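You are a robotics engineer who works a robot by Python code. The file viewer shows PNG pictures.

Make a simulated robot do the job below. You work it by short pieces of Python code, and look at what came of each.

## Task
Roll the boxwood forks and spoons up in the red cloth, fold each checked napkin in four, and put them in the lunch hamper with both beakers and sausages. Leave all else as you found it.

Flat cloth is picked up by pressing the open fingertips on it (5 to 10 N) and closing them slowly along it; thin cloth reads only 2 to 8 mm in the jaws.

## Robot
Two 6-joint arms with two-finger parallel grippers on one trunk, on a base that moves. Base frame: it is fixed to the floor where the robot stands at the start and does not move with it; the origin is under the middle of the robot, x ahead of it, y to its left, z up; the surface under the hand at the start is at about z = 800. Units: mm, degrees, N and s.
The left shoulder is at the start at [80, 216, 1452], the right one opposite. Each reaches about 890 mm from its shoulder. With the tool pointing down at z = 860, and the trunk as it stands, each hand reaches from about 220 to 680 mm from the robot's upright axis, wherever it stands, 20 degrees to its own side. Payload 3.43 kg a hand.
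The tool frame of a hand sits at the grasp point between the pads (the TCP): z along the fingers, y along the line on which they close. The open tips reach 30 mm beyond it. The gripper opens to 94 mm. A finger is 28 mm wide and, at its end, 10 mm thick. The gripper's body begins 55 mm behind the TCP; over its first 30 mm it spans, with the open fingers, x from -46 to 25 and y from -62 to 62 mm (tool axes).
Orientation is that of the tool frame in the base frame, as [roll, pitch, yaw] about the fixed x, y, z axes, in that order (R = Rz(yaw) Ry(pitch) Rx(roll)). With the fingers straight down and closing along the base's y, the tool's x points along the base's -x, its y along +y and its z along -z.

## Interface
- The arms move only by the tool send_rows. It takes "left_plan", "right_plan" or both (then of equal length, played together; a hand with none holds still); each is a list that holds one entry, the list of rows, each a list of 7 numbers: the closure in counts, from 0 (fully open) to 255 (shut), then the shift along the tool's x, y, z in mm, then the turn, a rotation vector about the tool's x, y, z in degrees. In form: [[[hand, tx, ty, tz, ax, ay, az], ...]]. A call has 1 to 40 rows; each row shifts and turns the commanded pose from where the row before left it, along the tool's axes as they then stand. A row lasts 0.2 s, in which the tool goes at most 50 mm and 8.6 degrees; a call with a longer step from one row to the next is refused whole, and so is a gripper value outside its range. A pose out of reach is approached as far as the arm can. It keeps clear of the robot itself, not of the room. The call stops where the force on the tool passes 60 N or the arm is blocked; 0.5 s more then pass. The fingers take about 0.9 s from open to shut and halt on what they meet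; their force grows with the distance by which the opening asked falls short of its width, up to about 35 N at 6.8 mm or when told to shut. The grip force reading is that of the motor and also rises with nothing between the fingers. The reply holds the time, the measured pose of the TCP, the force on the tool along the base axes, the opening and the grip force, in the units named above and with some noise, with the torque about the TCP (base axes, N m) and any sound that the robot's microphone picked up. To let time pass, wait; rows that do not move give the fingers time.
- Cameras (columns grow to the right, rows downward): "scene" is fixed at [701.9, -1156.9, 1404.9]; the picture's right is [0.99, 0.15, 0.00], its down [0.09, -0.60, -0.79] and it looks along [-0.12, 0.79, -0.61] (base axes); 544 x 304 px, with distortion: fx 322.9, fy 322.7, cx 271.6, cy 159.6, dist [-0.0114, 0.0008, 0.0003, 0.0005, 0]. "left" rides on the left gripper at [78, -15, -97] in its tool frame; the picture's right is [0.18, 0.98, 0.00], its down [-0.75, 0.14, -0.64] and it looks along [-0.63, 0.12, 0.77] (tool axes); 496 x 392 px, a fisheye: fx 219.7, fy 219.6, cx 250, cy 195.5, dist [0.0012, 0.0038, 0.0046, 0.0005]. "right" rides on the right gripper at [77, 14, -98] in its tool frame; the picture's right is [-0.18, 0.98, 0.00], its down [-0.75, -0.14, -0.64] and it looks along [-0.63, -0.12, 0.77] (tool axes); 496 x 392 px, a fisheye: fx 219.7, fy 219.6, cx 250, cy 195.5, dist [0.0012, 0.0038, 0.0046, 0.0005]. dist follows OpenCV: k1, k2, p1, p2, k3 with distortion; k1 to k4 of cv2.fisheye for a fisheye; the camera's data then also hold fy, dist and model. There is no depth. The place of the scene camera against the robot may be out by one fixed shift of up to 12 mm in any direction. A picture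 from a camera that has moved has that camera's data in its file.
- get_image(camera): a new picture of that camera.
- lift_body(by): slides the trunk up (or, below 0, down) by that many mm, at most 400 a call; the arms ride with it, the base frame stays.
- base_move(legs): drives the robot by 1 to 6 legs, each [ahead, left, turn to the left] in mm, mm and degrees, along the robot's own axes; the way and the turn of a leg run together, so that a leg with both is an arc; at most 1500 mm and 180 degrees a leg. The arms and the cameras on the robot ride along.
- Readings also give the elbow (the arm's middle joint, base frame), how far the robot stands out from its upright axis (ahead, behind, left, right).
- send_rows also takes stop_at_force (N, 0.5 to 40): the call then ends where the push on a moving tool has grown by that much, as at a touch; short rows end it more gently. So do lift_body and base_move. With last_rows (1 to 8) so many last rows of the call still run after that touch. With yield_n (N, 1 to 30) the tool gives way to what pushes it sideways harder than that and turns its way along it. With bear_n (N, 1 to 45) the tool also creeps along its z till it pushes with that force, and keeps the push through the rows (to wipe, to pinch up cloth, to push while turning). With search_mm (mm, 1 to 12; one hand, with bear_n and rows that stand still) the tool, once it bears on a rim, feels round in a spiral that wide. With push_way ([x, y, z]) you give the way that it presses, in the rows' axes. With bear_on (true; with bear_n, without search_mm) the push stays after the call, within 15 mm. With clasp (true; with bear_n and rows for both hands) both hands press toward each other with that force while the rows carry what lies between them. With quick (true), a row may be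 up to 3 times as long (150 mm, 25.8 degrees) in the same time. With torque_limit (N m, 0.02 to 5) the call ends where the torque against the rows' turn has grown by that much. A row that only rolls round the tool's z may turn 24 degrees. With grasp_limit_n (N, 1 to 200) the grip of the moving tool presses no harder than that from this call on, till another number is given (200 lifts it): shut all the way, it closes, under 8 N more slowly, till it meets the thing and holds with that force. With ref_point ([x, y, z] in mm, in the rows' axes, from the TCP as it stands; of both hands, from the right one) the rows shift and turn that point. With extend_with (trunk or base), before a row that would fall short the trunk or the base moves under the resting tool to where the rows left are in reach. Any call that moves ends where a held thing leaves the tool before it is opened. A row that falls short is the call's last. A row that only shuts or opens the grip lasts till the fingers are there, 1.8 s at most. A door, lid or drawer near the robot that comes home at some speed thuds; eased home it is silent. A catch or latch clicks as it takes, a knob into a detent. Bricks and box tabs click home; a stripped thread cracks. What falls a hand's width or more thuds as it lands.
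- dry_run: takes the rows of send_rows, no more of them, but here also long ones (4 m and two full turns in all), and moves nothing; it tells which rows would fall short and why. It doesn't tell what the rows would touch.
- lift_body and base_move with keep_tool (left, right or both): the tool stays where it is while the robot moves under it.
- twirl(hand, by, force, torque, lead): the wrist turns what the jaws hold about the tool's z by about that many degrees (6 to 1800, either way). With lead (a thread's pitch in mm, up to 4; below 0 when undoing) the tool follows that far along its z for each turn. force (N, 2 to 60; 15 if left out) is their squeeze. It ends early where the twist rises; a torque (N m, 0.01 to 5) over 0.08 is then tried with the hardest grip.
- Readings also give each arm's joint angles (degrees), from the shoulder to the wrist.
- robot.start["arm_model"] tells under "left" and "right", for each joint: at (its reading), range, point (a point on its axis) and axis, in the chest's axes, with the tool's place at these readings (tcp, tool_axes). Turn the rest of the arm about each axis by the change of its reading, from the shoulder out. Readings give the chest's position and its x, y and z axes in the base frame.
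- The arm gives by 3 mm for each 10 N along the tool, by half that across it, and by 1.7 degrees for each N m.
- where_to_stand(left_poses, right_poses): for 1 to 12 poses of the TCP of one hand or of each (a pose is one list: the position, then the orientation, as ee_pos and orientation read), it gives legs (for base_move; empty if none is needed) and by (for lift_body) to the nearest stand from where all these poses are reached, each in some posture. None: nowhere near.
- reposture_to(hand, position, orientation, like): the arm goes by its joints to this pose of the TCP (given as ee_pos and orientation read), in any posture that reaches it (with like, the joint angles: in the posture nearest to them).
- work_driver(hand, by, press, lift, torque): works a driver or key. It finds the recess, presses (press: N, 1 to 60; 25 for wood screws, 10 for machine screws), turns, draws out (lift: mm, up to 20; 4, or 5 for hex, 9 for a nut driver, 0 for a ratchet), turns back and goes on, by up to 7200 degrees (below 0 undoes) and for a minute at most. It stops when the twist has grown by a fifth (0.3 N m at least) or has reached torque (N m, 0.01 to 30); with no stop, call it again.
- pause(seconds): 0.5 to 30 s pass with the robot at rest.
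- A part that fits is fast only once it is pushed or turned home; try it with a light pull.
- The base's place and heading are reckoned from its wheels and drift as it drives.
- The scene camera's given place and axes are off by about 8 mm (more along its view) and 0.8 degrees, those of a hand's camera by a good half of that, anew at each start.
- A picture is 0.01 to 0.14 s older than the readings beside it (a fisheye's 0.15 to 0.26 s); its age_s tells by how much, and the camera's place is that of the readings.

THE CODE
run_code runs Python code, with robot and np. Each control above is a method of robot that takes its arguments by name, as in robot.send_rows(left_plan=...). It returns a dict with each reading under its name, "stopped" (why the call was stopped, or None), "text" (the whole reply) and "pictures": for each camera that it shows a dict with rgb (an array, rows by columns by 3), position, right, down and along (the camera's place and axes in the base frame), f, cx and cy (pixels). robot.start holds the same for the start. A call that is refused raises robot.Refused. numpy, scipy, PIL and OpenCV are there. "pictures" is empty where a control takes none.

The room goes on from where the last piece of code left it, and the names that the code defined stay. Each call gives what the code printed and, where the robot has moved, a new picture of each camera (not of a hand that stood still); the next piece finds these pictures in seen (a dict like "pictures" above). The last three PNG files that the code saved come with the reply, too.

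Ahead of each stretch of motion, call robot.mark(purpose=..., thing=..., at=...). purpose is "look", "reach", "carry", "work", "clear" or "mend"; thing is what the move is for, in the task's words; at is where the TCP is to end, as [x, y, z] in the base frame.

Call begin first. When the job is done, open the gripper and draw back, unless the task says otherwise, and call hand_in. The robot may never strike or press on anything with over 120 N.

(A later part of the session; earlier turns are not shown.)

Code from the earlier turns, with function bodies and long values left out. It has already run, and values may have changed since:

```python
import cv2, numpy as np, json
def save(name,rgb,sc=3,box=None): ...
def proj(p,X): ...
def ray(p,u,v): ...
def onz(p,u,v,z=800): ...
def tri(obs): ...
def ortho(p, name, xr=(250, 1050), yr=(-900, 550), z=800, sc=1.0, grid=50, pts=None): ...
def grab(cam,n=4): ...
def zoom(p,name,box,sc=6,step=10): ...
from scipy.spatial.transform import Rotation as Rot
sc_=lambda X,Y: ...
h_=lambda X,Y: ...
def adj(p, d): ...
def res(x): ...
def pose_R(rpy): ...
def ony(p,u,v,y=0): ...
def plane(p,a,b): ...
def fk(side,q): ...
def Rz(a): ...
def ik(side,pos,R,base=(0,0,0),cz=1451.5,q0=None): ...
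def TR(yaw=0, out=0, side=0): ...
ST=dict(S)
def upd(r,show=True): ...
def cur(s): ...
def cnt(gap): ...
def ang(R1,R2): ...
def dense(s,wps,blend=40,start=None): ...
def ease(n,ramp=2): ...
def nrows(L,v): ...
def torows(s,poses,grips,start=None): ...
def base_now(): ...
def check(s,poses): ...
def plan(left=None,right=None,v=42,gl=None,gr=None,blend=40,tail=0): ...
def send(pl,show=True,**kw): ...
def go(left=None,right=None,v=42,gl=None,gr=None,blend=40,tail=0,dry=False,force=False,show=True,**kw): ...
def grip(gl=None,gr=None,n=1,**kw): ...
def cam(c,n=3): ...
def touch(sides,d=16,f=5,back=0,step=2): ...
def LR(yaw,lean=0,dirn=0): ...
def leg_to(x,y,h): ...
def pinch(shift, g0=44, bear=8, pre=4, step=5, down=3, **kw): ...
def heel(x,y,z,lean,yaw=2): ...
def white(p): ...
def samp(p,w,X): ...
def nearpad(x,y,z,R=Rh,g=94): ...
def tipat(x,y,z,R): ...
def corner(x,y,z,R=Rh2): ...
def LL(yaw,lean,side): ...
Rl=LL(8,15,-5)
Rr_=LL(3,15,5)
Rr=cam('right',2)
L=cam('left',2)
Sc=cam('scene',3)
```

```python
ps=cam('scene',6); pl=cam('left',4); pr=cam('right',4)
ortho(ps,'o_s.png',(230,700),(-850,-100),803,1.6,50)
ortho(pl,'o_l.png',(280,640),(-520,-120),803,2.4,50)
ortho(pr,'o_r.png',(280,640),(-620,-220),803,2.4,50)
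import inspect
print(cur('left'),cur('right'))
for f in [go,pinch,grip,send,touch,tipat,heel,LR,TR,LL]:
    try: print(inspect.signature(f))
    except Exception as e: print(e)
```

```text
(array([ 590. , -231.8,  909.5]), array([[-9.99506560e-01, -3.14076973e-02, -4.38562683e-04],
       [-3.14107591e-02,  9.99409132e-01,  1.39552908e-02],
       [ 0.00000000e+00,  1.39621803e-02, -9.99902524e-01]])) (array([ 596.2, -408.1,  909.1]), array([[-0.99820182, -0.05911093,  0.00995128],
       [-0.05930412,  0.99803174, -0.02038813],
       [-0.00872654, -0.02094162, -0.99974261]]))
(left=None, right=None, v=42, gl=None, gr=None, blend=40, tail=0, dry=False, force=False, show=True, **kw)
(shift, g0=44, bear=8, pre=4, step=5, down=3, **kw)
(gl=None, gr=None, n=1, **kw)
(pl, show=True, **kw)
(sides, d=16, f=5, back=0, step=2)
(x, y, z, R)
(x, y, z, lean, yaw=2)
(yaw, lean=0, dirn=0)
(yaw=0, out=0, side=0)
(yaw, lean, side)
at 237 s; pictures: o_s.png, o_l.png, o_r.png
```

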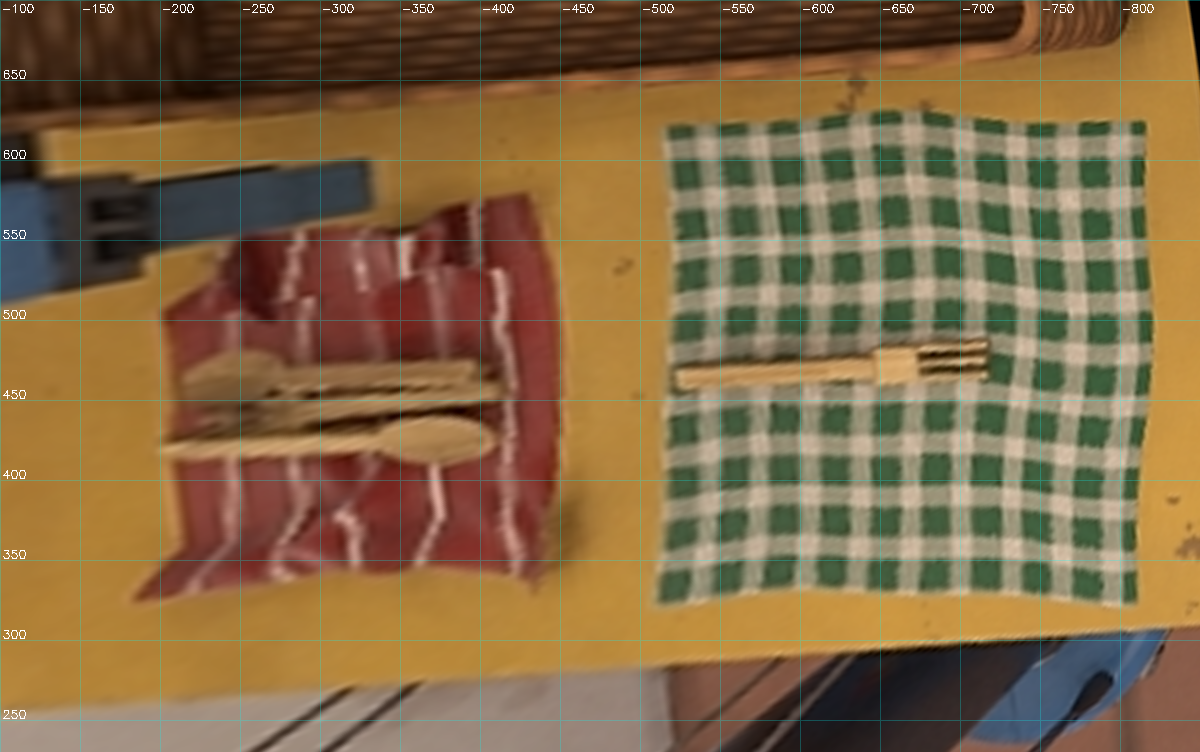

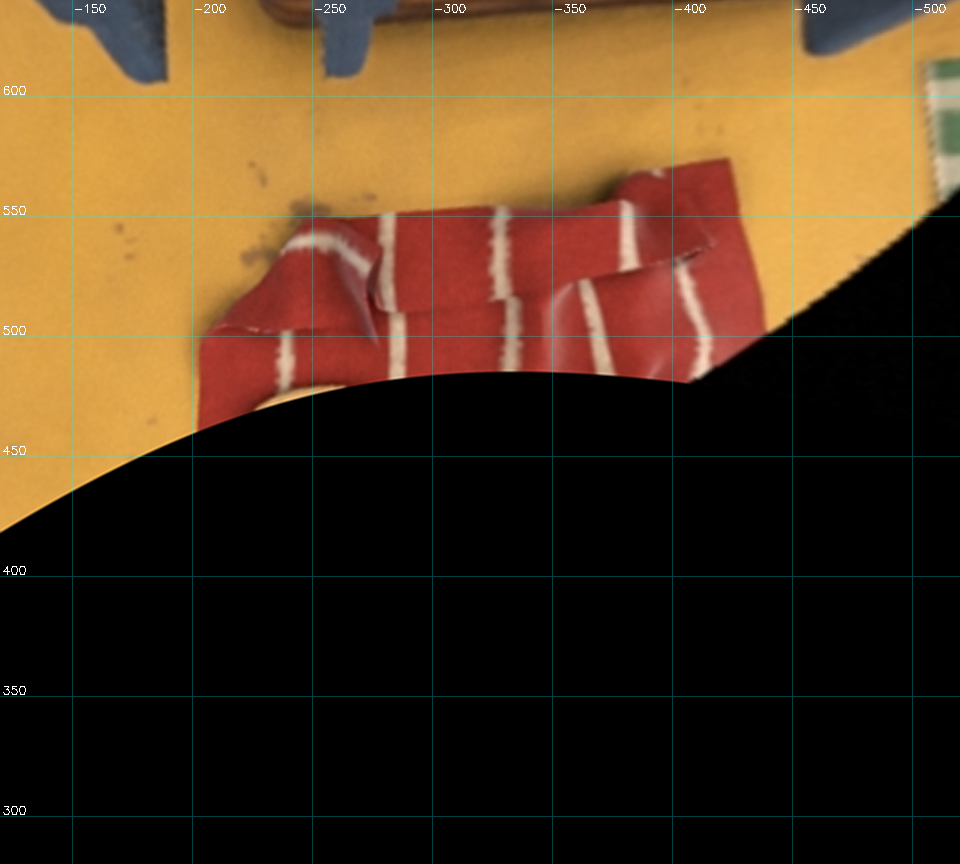

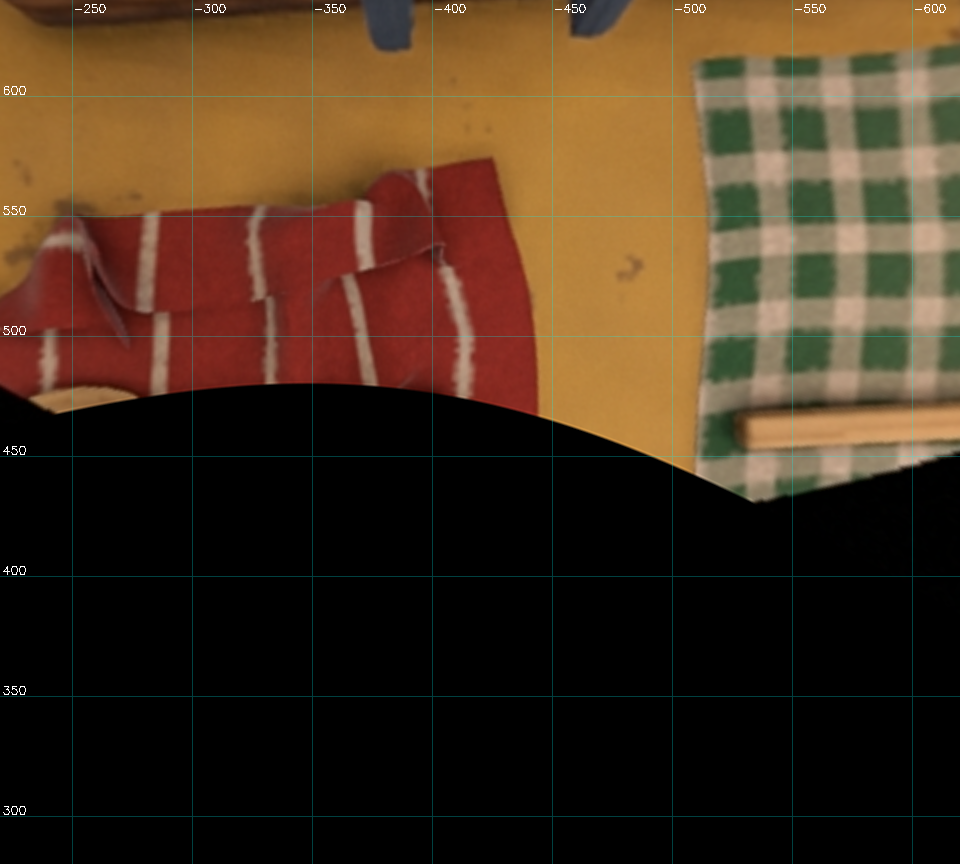

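```python
zoom(ps,'z_s.png',(150,120,420,270),4)
save(pl['rgb'],'l.png') if False else None
zoom(pl,'z_l.png',(0,0,496,392),2)
zoom(pr,'z_r.png',(0,0,496,392),2)
print(ST.keys())
print({k:ST[k] for k in ST if k not in('text','pictures')})
```

```text
dict_keys(['stopped', 'text', 'time_s', 'left_ee_pos', 'left_orientation', 'left_wrist_force', 'left_ft_torque', 'left_finger_gap', 'left_finger_force', 'left_joint angles', 'left_elbow', 'right_ee_pos', 'right_orientation', 'right_wrist_force', 'right_ft_torque', 'right_finger_gap', 'right_finger_force', 'right_joint angles', 'right_elbow', 'trunk travel left (down, up)', 'robot x, y, heading', 'stands out', 'chest position', 'chest axes', 'pictures', 'arm_model', "left joints allow a turn about the tool's z of", "right joints allow a turn about the tool's z of", 'stopped in row 6 (right hand)', 'left_mean force', 'right_mean force', 'right hand out of reach, approached as far as the arm can', 'left_still pressing with'])
{'stopped': None, 'time_s': 236.7, 'left_ee_pos': [590.0, -231.8, 909.5], 'left_orientation': [179.2, 0.0, -178.2], 'left_wrist_force': [2.0, -0.9, -0.6], 'left_ft_torque': [-0.05, 0.31, 0.09], 'left_finger_gap': 40.0, 'left_finger_force': 0.0, 'left_joint angles': [-20.8, 16.1, 0.0, 75.9, -0.7, -92.3, 19.2], 'left_elbow': [286.0, -139.0, 1141.0], 'right_ee_pos': [596.2, -408.1, 909.1], 'right_orientation': [-178.8, 0.5, -176.6], 'right_wrist_force': [2.1, -2.3, 0.8], 'right_ft_torque': [0.22, 0.05, -0.19], 'right_finger_gap': 39.7, 'right_finger_force': 0.0, 'right_joint angles': [-13.5, 12.0, 0.0, 81.5, -1.3, -93.3, 13.4], 'right_elbow': [288.0, -497.0, 1132.0], 'trunk travel left (down, up)': [-810.0, 30.0], 'robot x, y, heading': [88.0, -318.8, 3.3], 'stands out': [550.0, 350.0, 360.0, 370.0], 'chest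 position': [89.2, -318.3, 1478.4], 'chest axes': [[0.9983, 0.0589, -0.0002], [-0.0589, 0.9983, 0.0], [0.0002, 0.0, 1.0]], 'arm_model': {'left': {'at': [-18.46, 7.73, 0.0, 105.76, 0.01, -113.46, 18.55], 'range': [[-107.0, 107.0], [-66.0, 124.0], [0.0, 0.0], [22.0, 147.0], [-164.0, 164.0], [-115.0, 115.0], [-172.0, 172.0]], 'point': [[79.7, 215.7, 102.1], [79.7, 215.7, 0.2], [93.6, 211.0, -107.5], [160.8, 188.6, -353.9], [263.2, 154.4, -347.4], [451.1, 91.7, -261.2], [451.1, 91.7, -331.2]], 'axis': [[-0.0002, 0.0, 1.0], [-0.3166, -0.9485, 0.0], [0.0, 0.0, 0.0], [-0.3166, -0.9485, 0.0], [-0.8699, 0.2904, -0.3988], [-0.3167, -0.9485, 0.0002], [-0.0006, 0.0004, 1.0]], 'slides': [False, False, False, False, False, False, False], 'tcp': [451.2, 91.7, -466.2], 'tool_axes': [[-1.0, -0.0015, -0.0006], [-0.0015, 1.0, -0.0004], [0.0006, -0.0004, -1.0]]}, 'right': {'at': [7.6, -2.03, 0.0, 110.39, -0.02, -108.35, -7.6], 'range': [[-107.0, 107.0], [-66.0, 124.0], [0.0, 0.0], [22.0, 147.0], [-164.0, 164.0], [-115.0, 115.0], [-172.0, 172.0]], 'point': [[79.7, -215.6, 102.1], [79.7, -215.6, 0.2], [75.9, -215.1, -108.4], [103.7, -218.8, -363.3], [210.9, -233.1, -366.4], [414.0, -260.2, -298.4], [414.1, -260.2, -368.4]], 'axis': [[0.0002, 0.0, -1.0], [-0.1322, -0.9912, 0.0], [0.0, 0.0, 0.0], [-0.1322, -0.9912, 0.0], [0.9407, -0.1255, 0.3151], [-0.1323, -0.9912, 0.0003], [0.0002, -0.0003, -1.0]], 'slides': [False, False, False, False, False, False, False], 'tcp': [414.1, -260.2, -503.4], 'tool_axes': [[-1.0, 0.0, -0.0002], [0.0, 1.0, -0.0003], [0.0002, -0.0003, -1.0]]}}, "left joints allow a turn about the tool's z of": [190.0, -150.0], "right joints allow a turn about the tool's z of": [150.0, -180.0], 'stopped in row 6 (right hand)': "the force on the tool changed by as much as was asked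; the commanded pose now lies on the row's line, as far along as the tool got", 'left_mean force': [2.46, -1.16, -0.65], 'right_mean force': [-0.49, -1.69, 0.67], 'right hand out of reach, approached as far as the arm can': 'row 1', 'left_still pressing with': 20}
at 237 s; pictures: z_s.png, z_l.png, z_r.png
```

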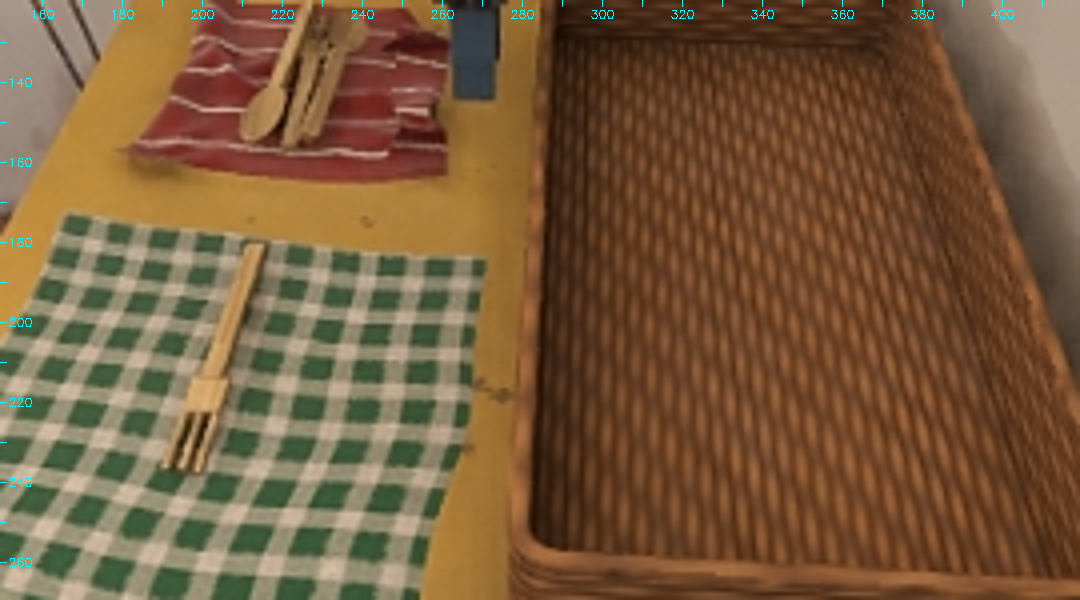

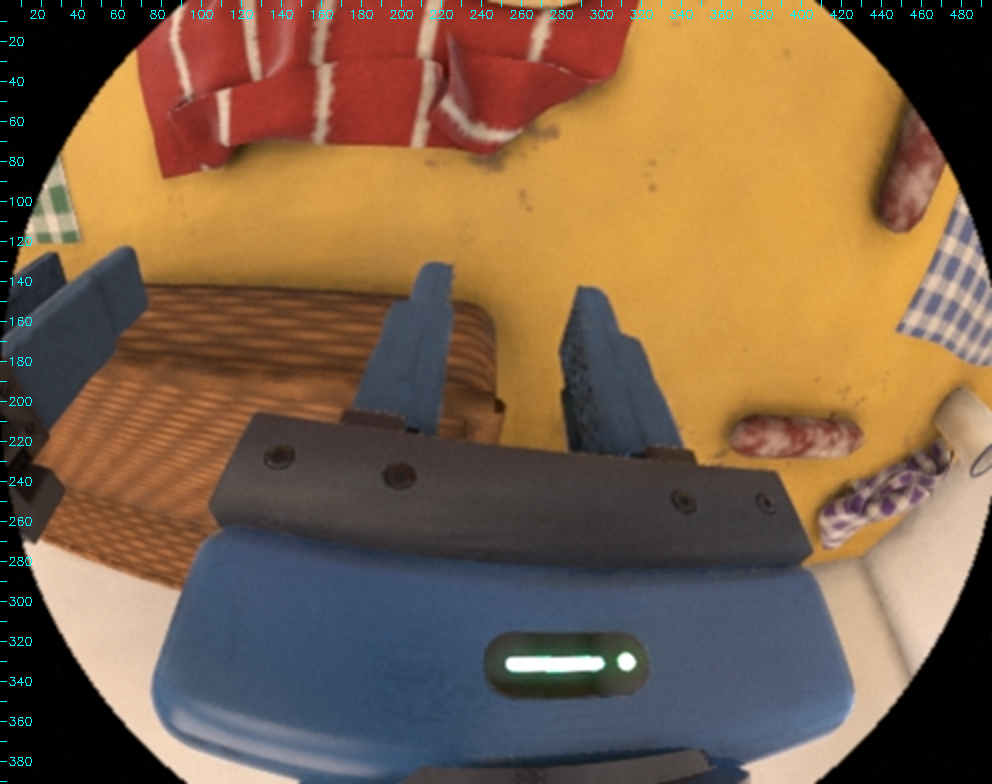

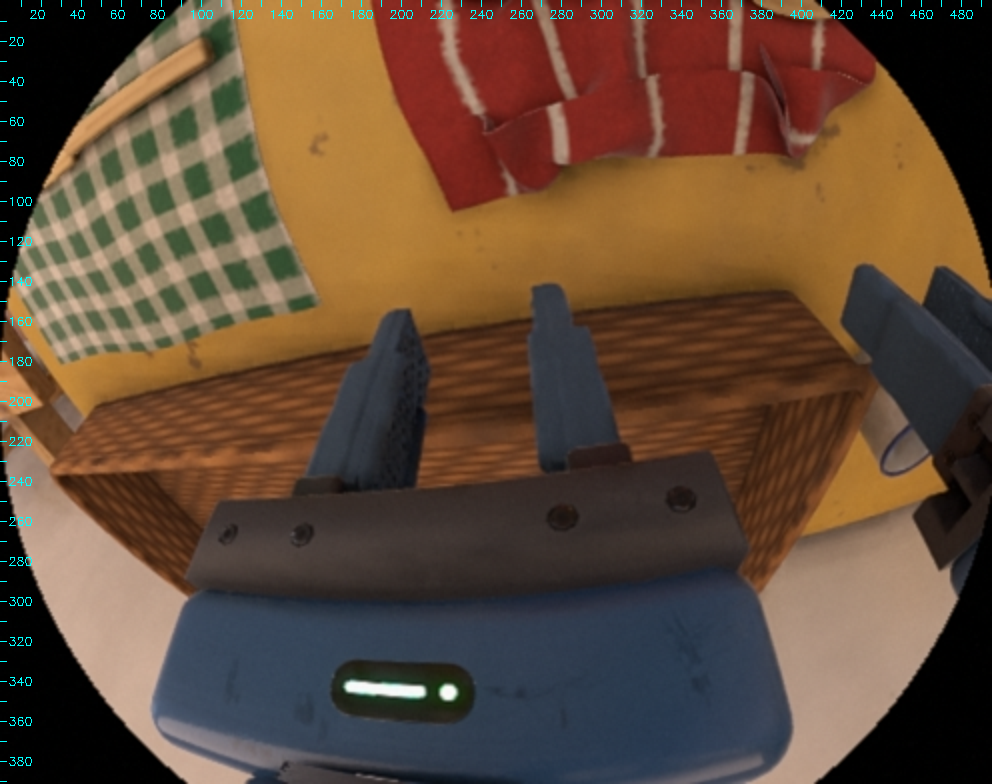

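```python
robot.mark(purpose='reach',thing='boxwood fork',at=[463,-605,885])
r=go(left=[(np.array([505,-180,935.]),TR(3))],right=[(np.array([520,-530,915.]),TR(55)),(np.array([463,-605,885.]),TR(93))],gr=cnt(36),gl=cnt(36))
pl=cam('left',4); pr=cam('right',4)
ortho(pl,'o_l.png',(300,620),(-480,-160),806,3,20)
ortho(pr,'o_r.png',(380,560),(-740,-480),812,3.5,20)
zoom(pl,'z_l.png',(0,0,330,260),3)
```

```text
t 239.9 stopped None
  left [504.4, -180.6, 934.5] [179.5, 0.2, -176.8] F [2.6, -1.9, 0.1] gap 35.8 0.0
  right [462.9, -604.9, 884.9] [-179.8, 0.0, -86.8] F [2.6, -1.2, -0.1] gap 35.8 0.0
  > left joints allow a turn about the tool's z of: [180.0, -150.0]
  > right joints allow a turn about the tool's z of: [280.0, -60.0]
at 240 s; pictures: scene, right, left, o_l.png, o_r.png, z_l.png
```

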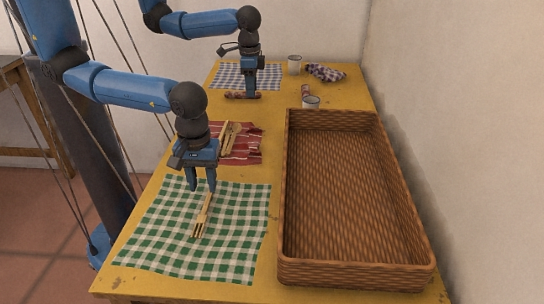

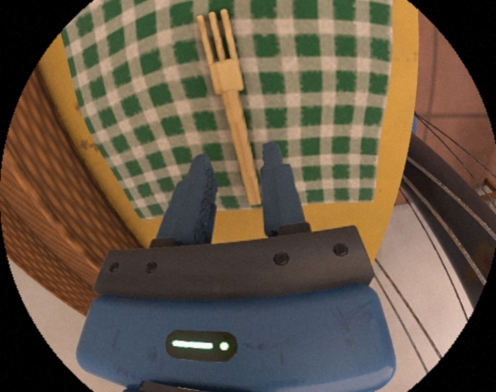

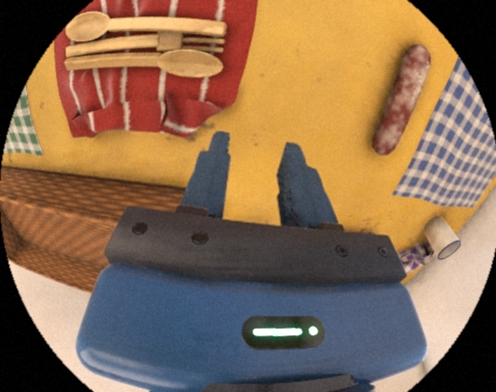

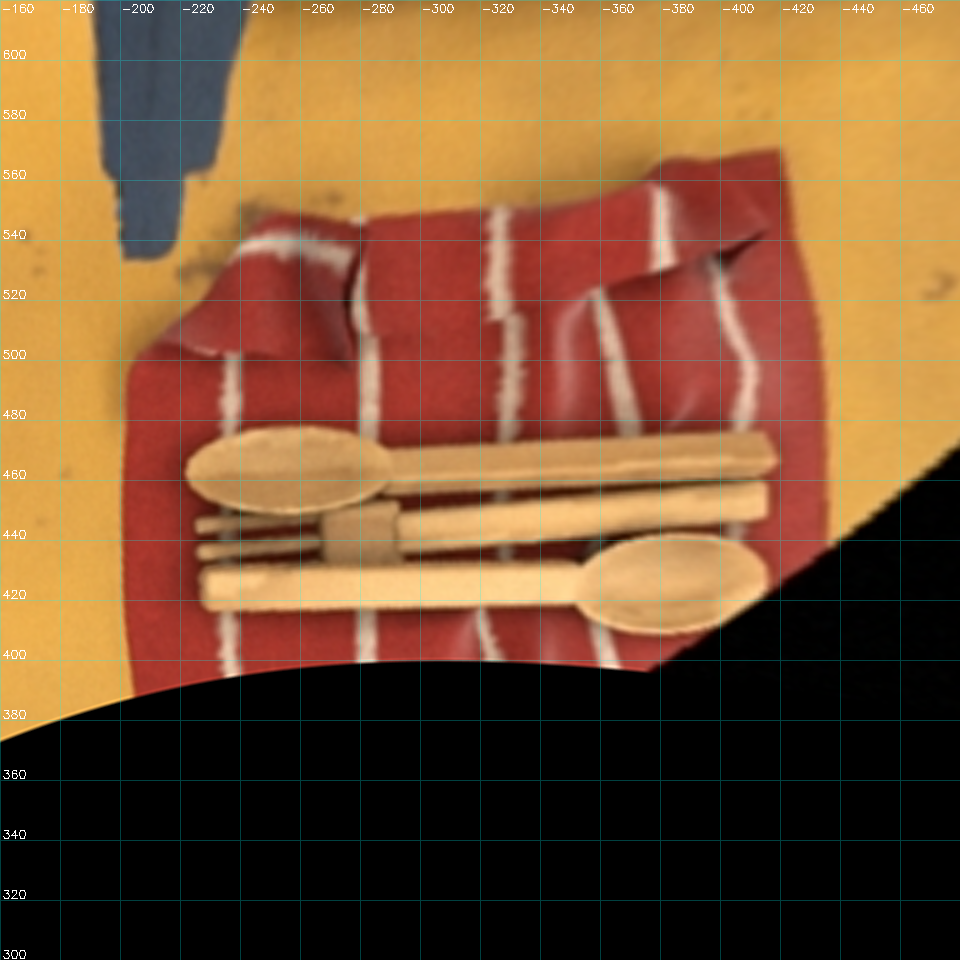

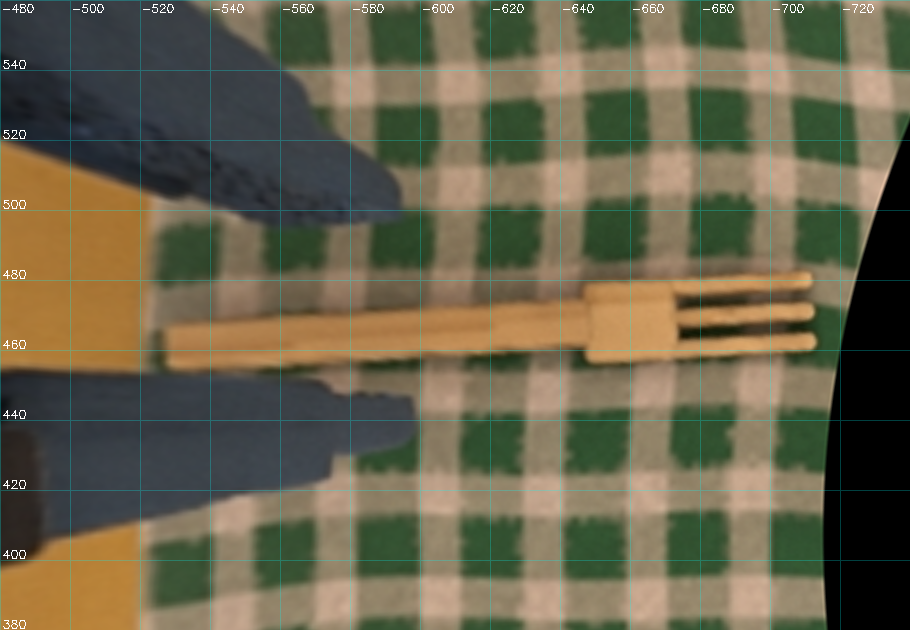

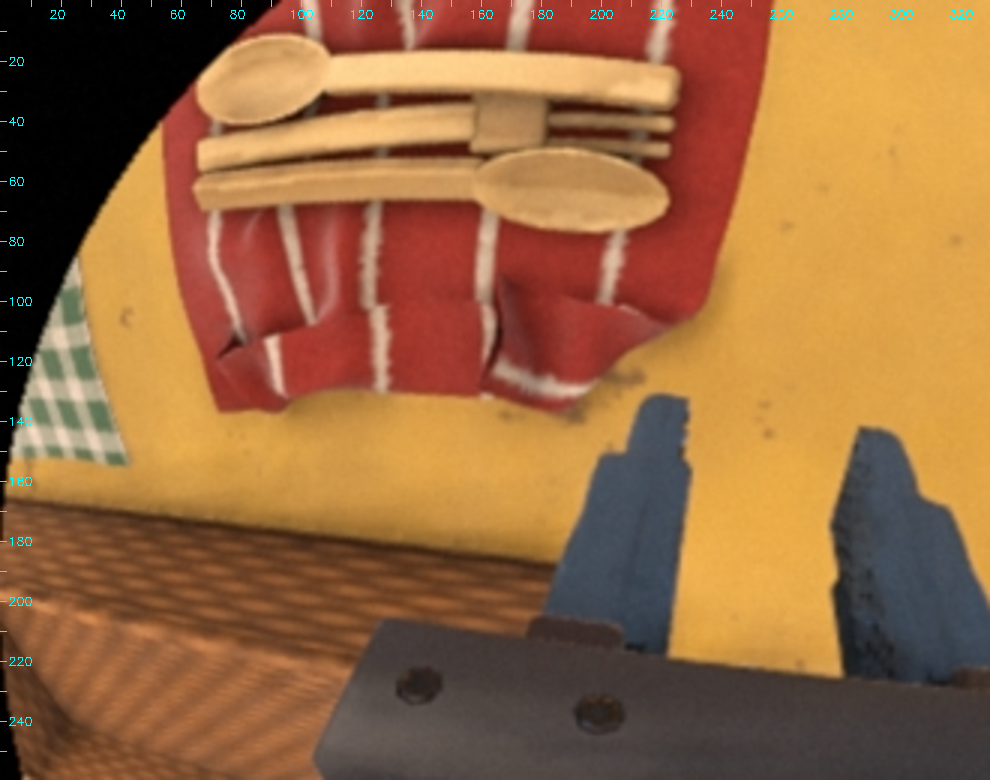

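```python
robot.mark(purpose='reach',thing='boxwood fork',at=[466,-615,835])
r=go(right=[(np.array([466,-615,858.]),TR(93)),(np.array([466,-615,835.]),TR(93))],v=25,gr=cnt(28),blend=10,tail=1)
r=grip(gr=255,grasp_limit_n=15)
g=ST['right_finger_gap']; print('gap',g)
if 9<g<17:
    robot.mark(purpose='carry',thing='boxwood fork',at=[446,-314,868])
    r=go(right=[(np.array([465,-605,885.]),TR(93)),(np.array([448,-335,885.]),TR(93)),(np.array([446,-314,866.]),TR(93))],v=40,blend=25)
    pl=cam('left',4); pr=cam('right',4)
    zoom(pl,'z_l.png',(0,0,330,260),3)
    ortho(pr,'o_r.png',(380,520),(-460,-200),812,3.5,20)
```

```text
t 241.0 stopped None
  left [504.4, -180.7, 934.5] [179.5, 0.2, -176.8] F [2.6, -1.9, -0.1] gap 35.8 0.1
  right [466.4, -615.4, 835.3] [179.6, 0.0, -87.3] F [-0.5, -3.8, 1.6] gap 27.8 0.1
  > right joints allow a turn about the tool's z of: [280.0, -60.0]
t 242.6 stopped None
  left [504.5, -180.6, 934.4] [179.5, 0.2, -176.8] F [2.6, -1.7, 0.1] gap 35.8 0.1
  right [466.7, -615.1, 835.6] [179.7, -0.1, -87.3] F [-0.6, -2.4, 1.5] gap 13.1 13.9
  > right joints allow a turn about the tool's z of: [280.0, -60.0]
gap 13.1
t 245.2 stopped None
  left [504.5, -180.7, 934.5] [179.5, 0.2, -176.8] F [2.8, -2.0, 0.1] gap 35.8 0.0
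  right [444.7, -314.0, 865.7] [-179.9, -0.1, -86.8] F [1.1, -4.1, 0.2] gap 13.1 14.7
  > right joints allow a turn about the tool's z of: [220.0, -110.0]
at 245 s; pictures: scene, right, z_l.png, o_r.png
```

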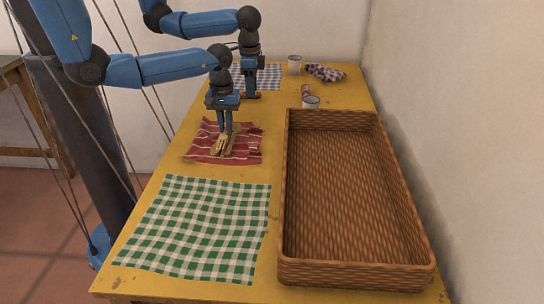

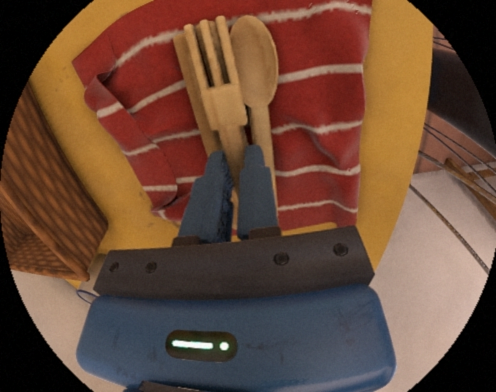

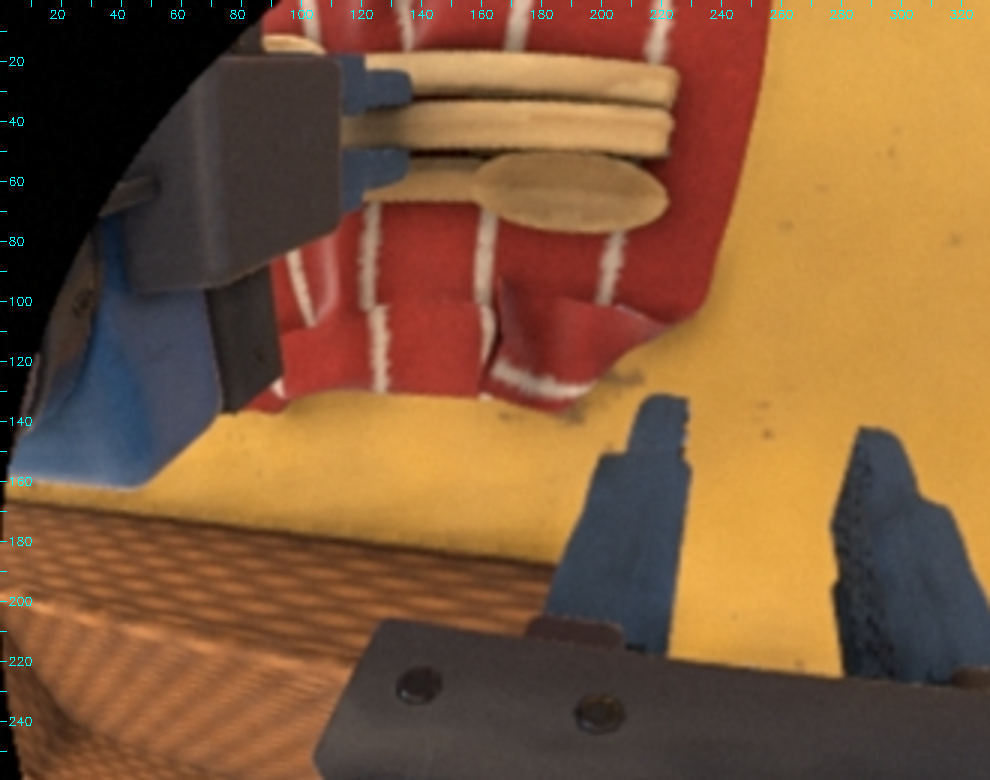

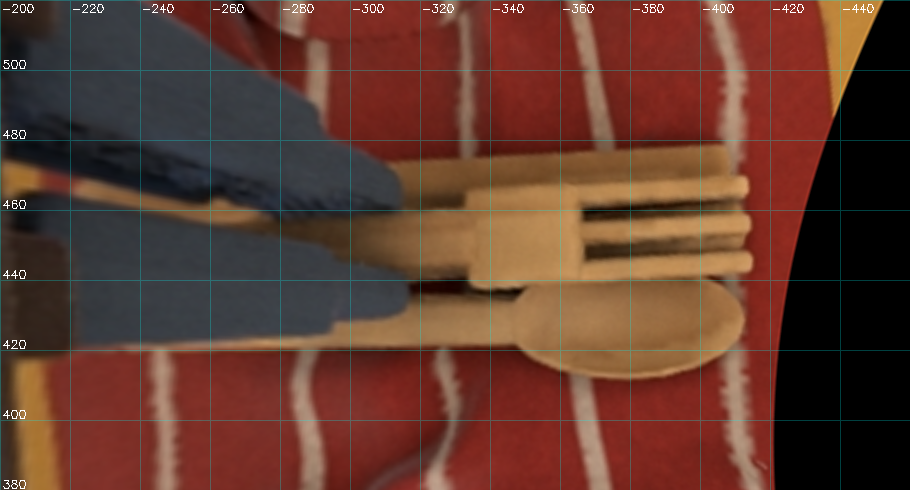

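```python
pr_near=pr
robot.mark(purpose='carry',thing='boxwood fork',at=[446,-313,847])
r=go(right=[(np.array([446,-313,847.]),TR(94))],v=10,stop_at_force=6)
robot.mark(purpose='clear',thing='boxwood fork',at=[470,-350,900])
r=grip(gr=cnt(26))
r=go(right=[(np.array([447,-314,880.]),TR(94)),(np.array([490,-390,905.]),TR(60))],v=35,blend=20,gr=cnt(26))
pl=cam('left',4); pr=cam('right',4); ps=cam('scene',4)
ortho(pr_near,'o_r0.png',(300,600),(-470,-170),803,3,20)
ortho(pl,'o_l.png',(300,620),(-480,-160),812,3,20)
zoom(pr,'z_r.png',(80,0,496,260),2.6)
```

```text
t 246.4 stopped None
  left [504.5, -180.6, 934.4] [179.5, 0.2, -176.8] F [2.8, -1.9, 0.0] gap 35.8 0.1
  right [446.2, -313.0, 846.3] [-179.9, -0.1, -86.2] F [-0.4, -2.0, 1.0] gap 13.1 14.0
  > right joints allow a turn about the tool's z of: [220.0, -110.0]
t 247.2 stopped None
  left [504.5, -180.6, 934.4] [179.5, 0.2, -176.8] F [2.8, -1.9, -0.1] gap 35.8 0.0
  right [446.4, -313.1, 846.1] [-179.9, -0.1, -86.3] F [-0.6, -2.1, 1.1] gap 26.2 0.1
  > right joints allow a turn about the tool's z of: [220.0, -110.0]
t 249.3 stopped None
  left [504.5, -180.7, 934.4] [179.5, 0.1, -176.8] F [2.8, -1.7, 0.0] gap 35.8 0.1
  right [490.2, -390.3, 905.4] [179.7, 0.2, -119.8] F [-0.5, -2.0, 0.0] gap 26.2 0.1
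  > right joints allow a turn about the tool's z of: [200.0, -130.0]
Traceback (most recent call last):
  File "code86", line 10, in <module>
    zoom(pr,'z_r.png',(80,0,496,260),2.6)
    ~~~~^^^^^^^^^^^^^^^^^^^^^^^^^^^^^^^^^
  File "code3", line 9, in zoom
    im=Image.fromarray(p['rgb']).crop(box); im=np.array(im.resize((im.width*sc,im.height*sc),Image.BICUBIC))
                                                        ~~~~~~~~~^^^^^^^^^^^^^^^^^^^^^^^^^^^^^^^^^^^^^^^^^^
TypeError: 'float' object cannot be interpreted as an integer
at 249 s; pictures: scene, right, o_r0.png, o_l.png
```

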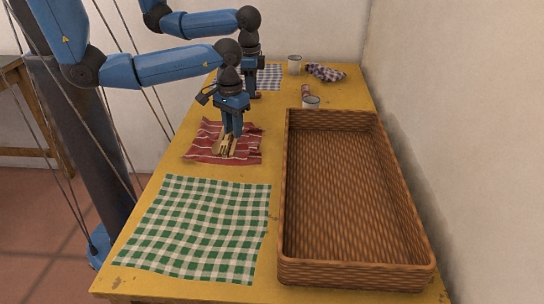

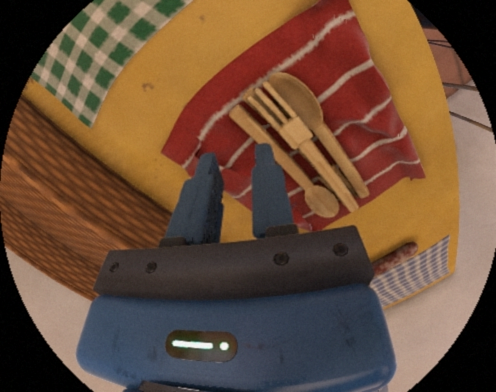

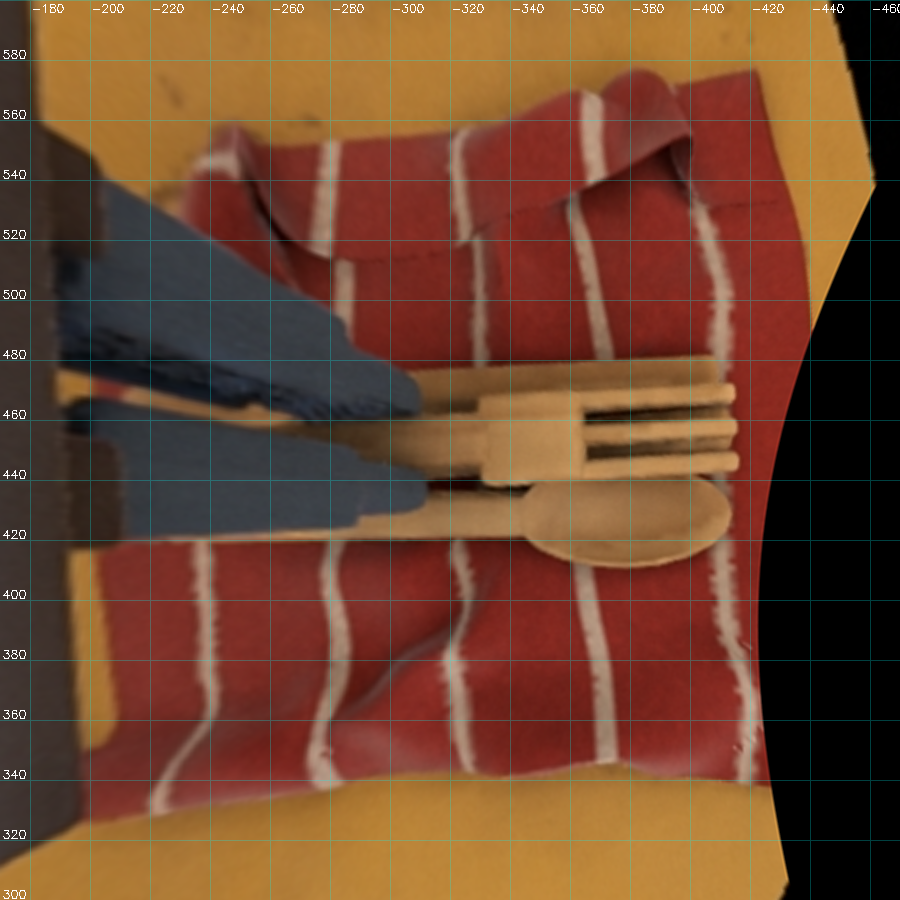

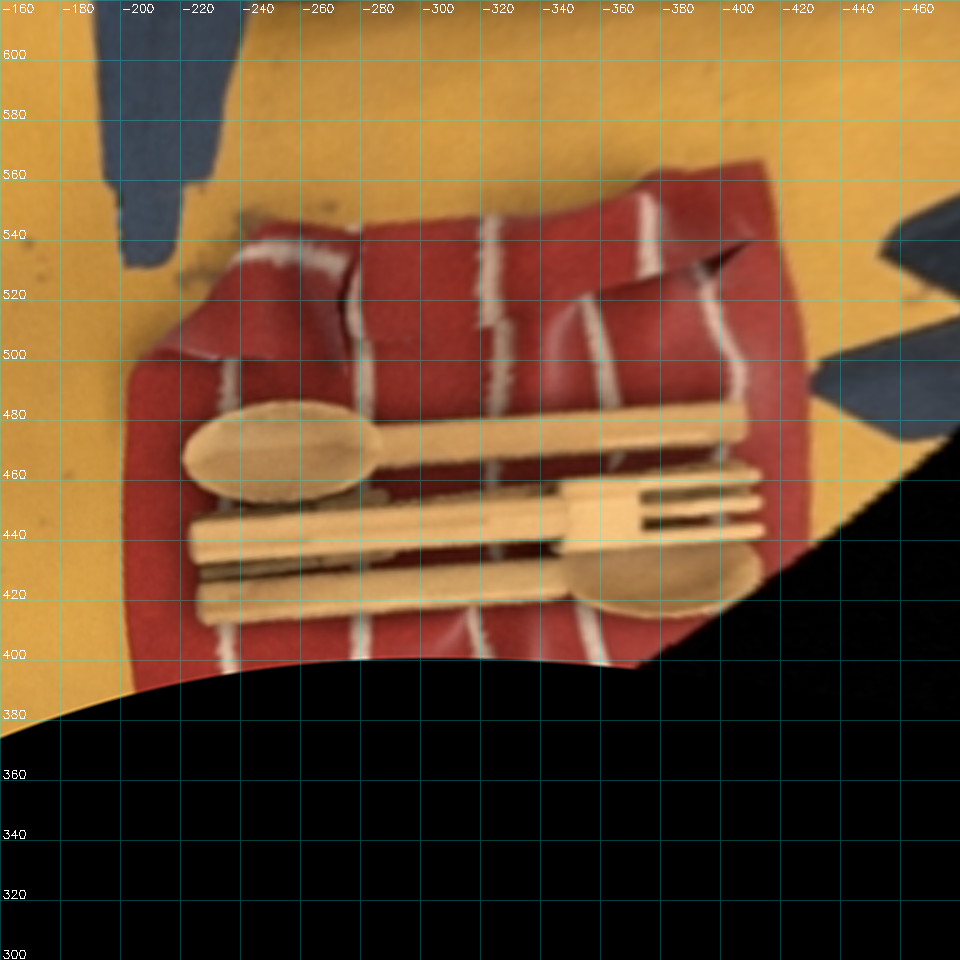

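```python
zoom(pr,'z_r.png',(140,0,440,250),4)
zoom(pl,'z_l.png',(40,0,280,160),5)
zoom(ps,'z_s.png',(175,105,275,175),10)
```

```text
at 249 s; pictures: z_r.png, z_l.png, z_s.png
```

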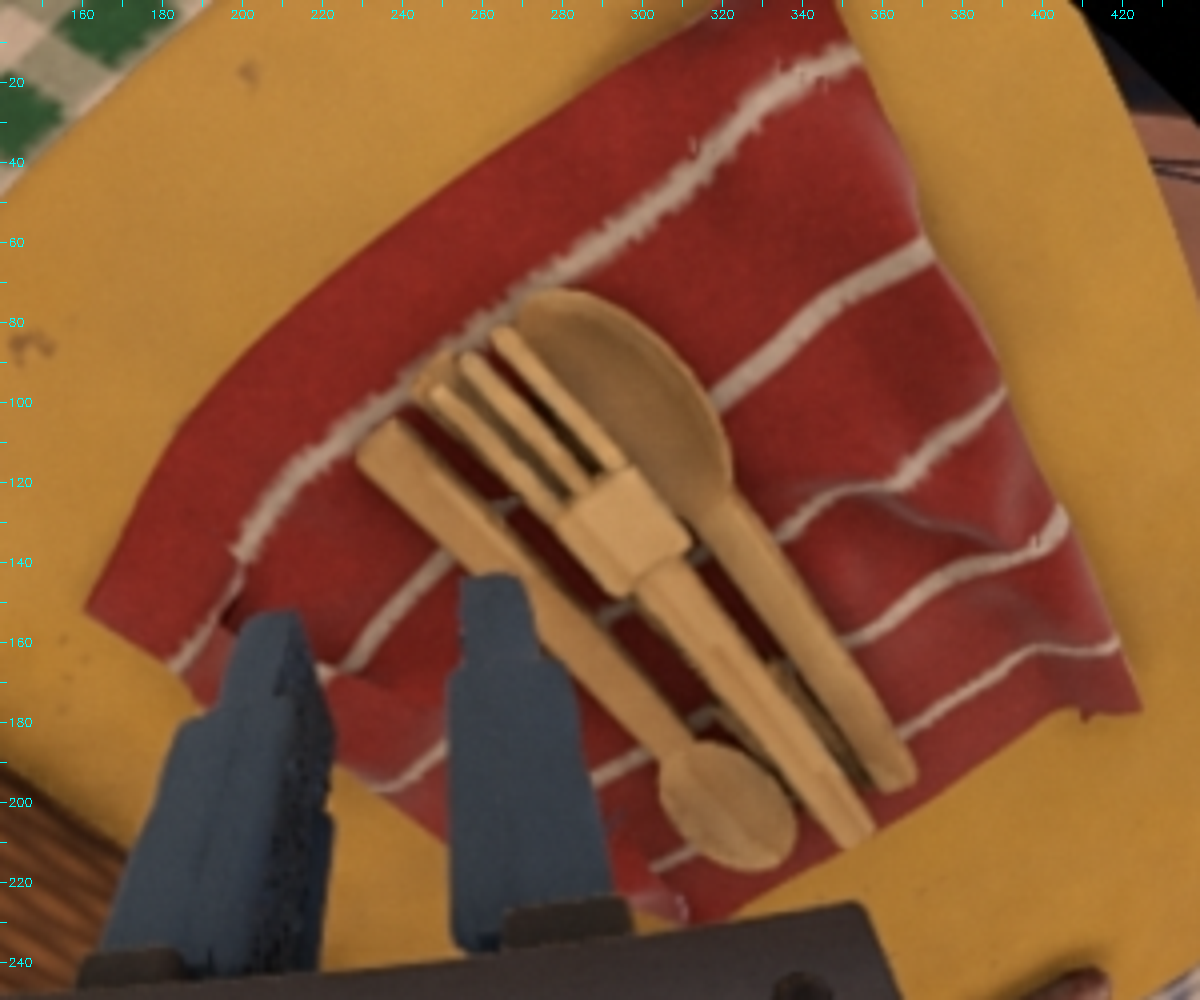

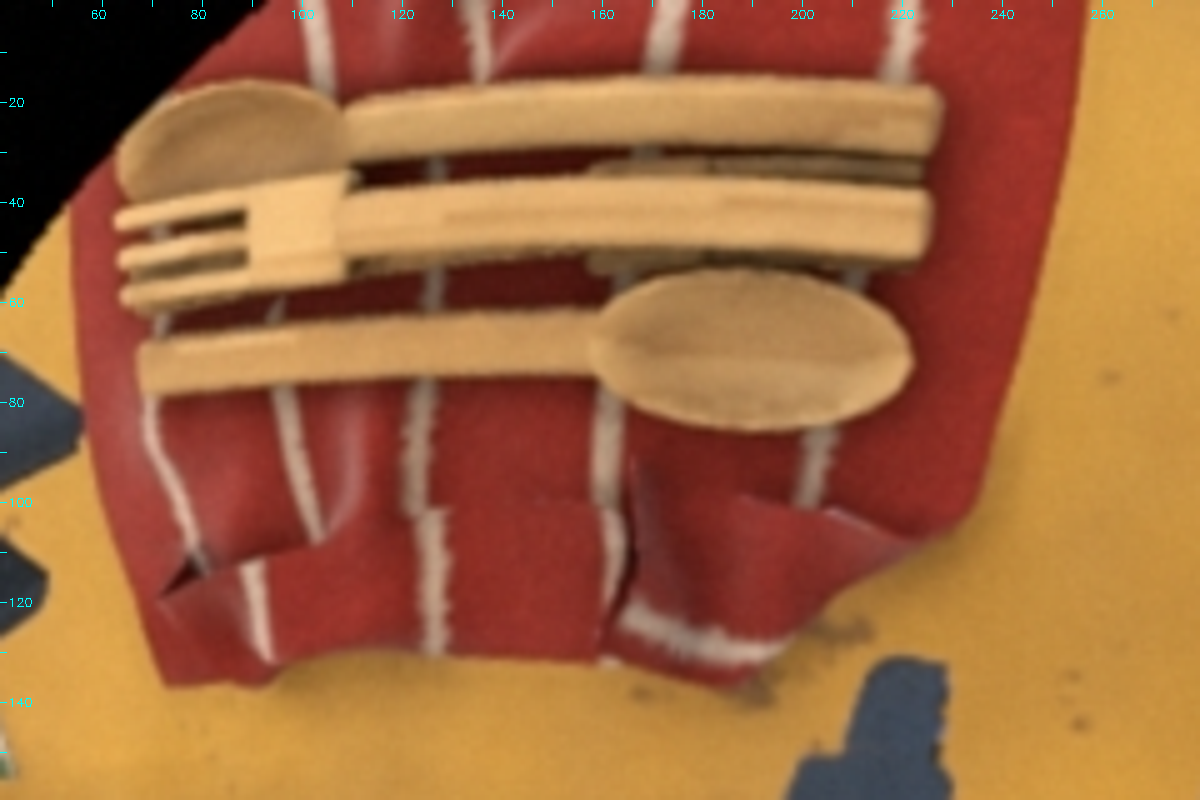

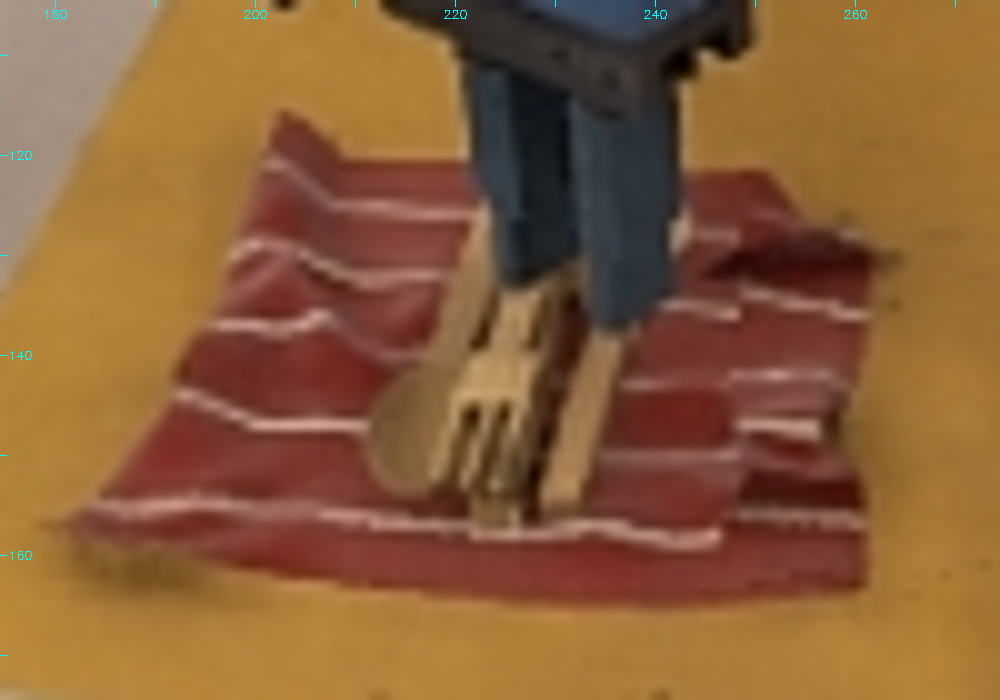

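```python
zoom(pr_near,'z_r.png',(60,40,230,240),6)
print('corner L (pl,ps)',tri([(pl,166,91),(ps,244.2,131.8)]))
print('ridge R edge apex (pl,pr)',tri([(pl,71,119),(pr,193.5,155.5)]))
for z in (803,810,820,830): print(z,onz(pl,166,91,z),onz(pl,163,122,z),onz(pl,71,119,z))
```

```text
corner L (pl,ps) (array([ 496.81000715, -276.65750238,  807.50393402]), [array([0.1, 0.3]), array([-0.1,  0. ])])
ridge R edge apex (pl,pr) (array([ 538.80867887, -404.06736513,  820.85795139]), [array([-0.5,  2.3]), array([ 2.1, -2.1])])
803 [ 497.81342789 -278.21548353  803.        ] [ 535.5126737  -279.38739514  803.        ] [ 544.50938292 -419.27364095  803.        ]
810 [ 495.74278801 -275.94174296  810.        ] [ 532.2959611  -277.07802796  810.        ] [ 541.01916663 -412.71167386  810.        ]
820 [ 492.78473104 -272.69354213  820.        ] [ 527.70065739 -273.778932    820.        ] [ 536.03314336 -403.33743515  820.        ]
830 [ 489.82667406 -269.4453413   830.        ] [ 523.10535368 -270.47983603  830.        ] [ 531.04712008 -393.96319644  830.        ]
at 249 s; pictures: z_r.png
```

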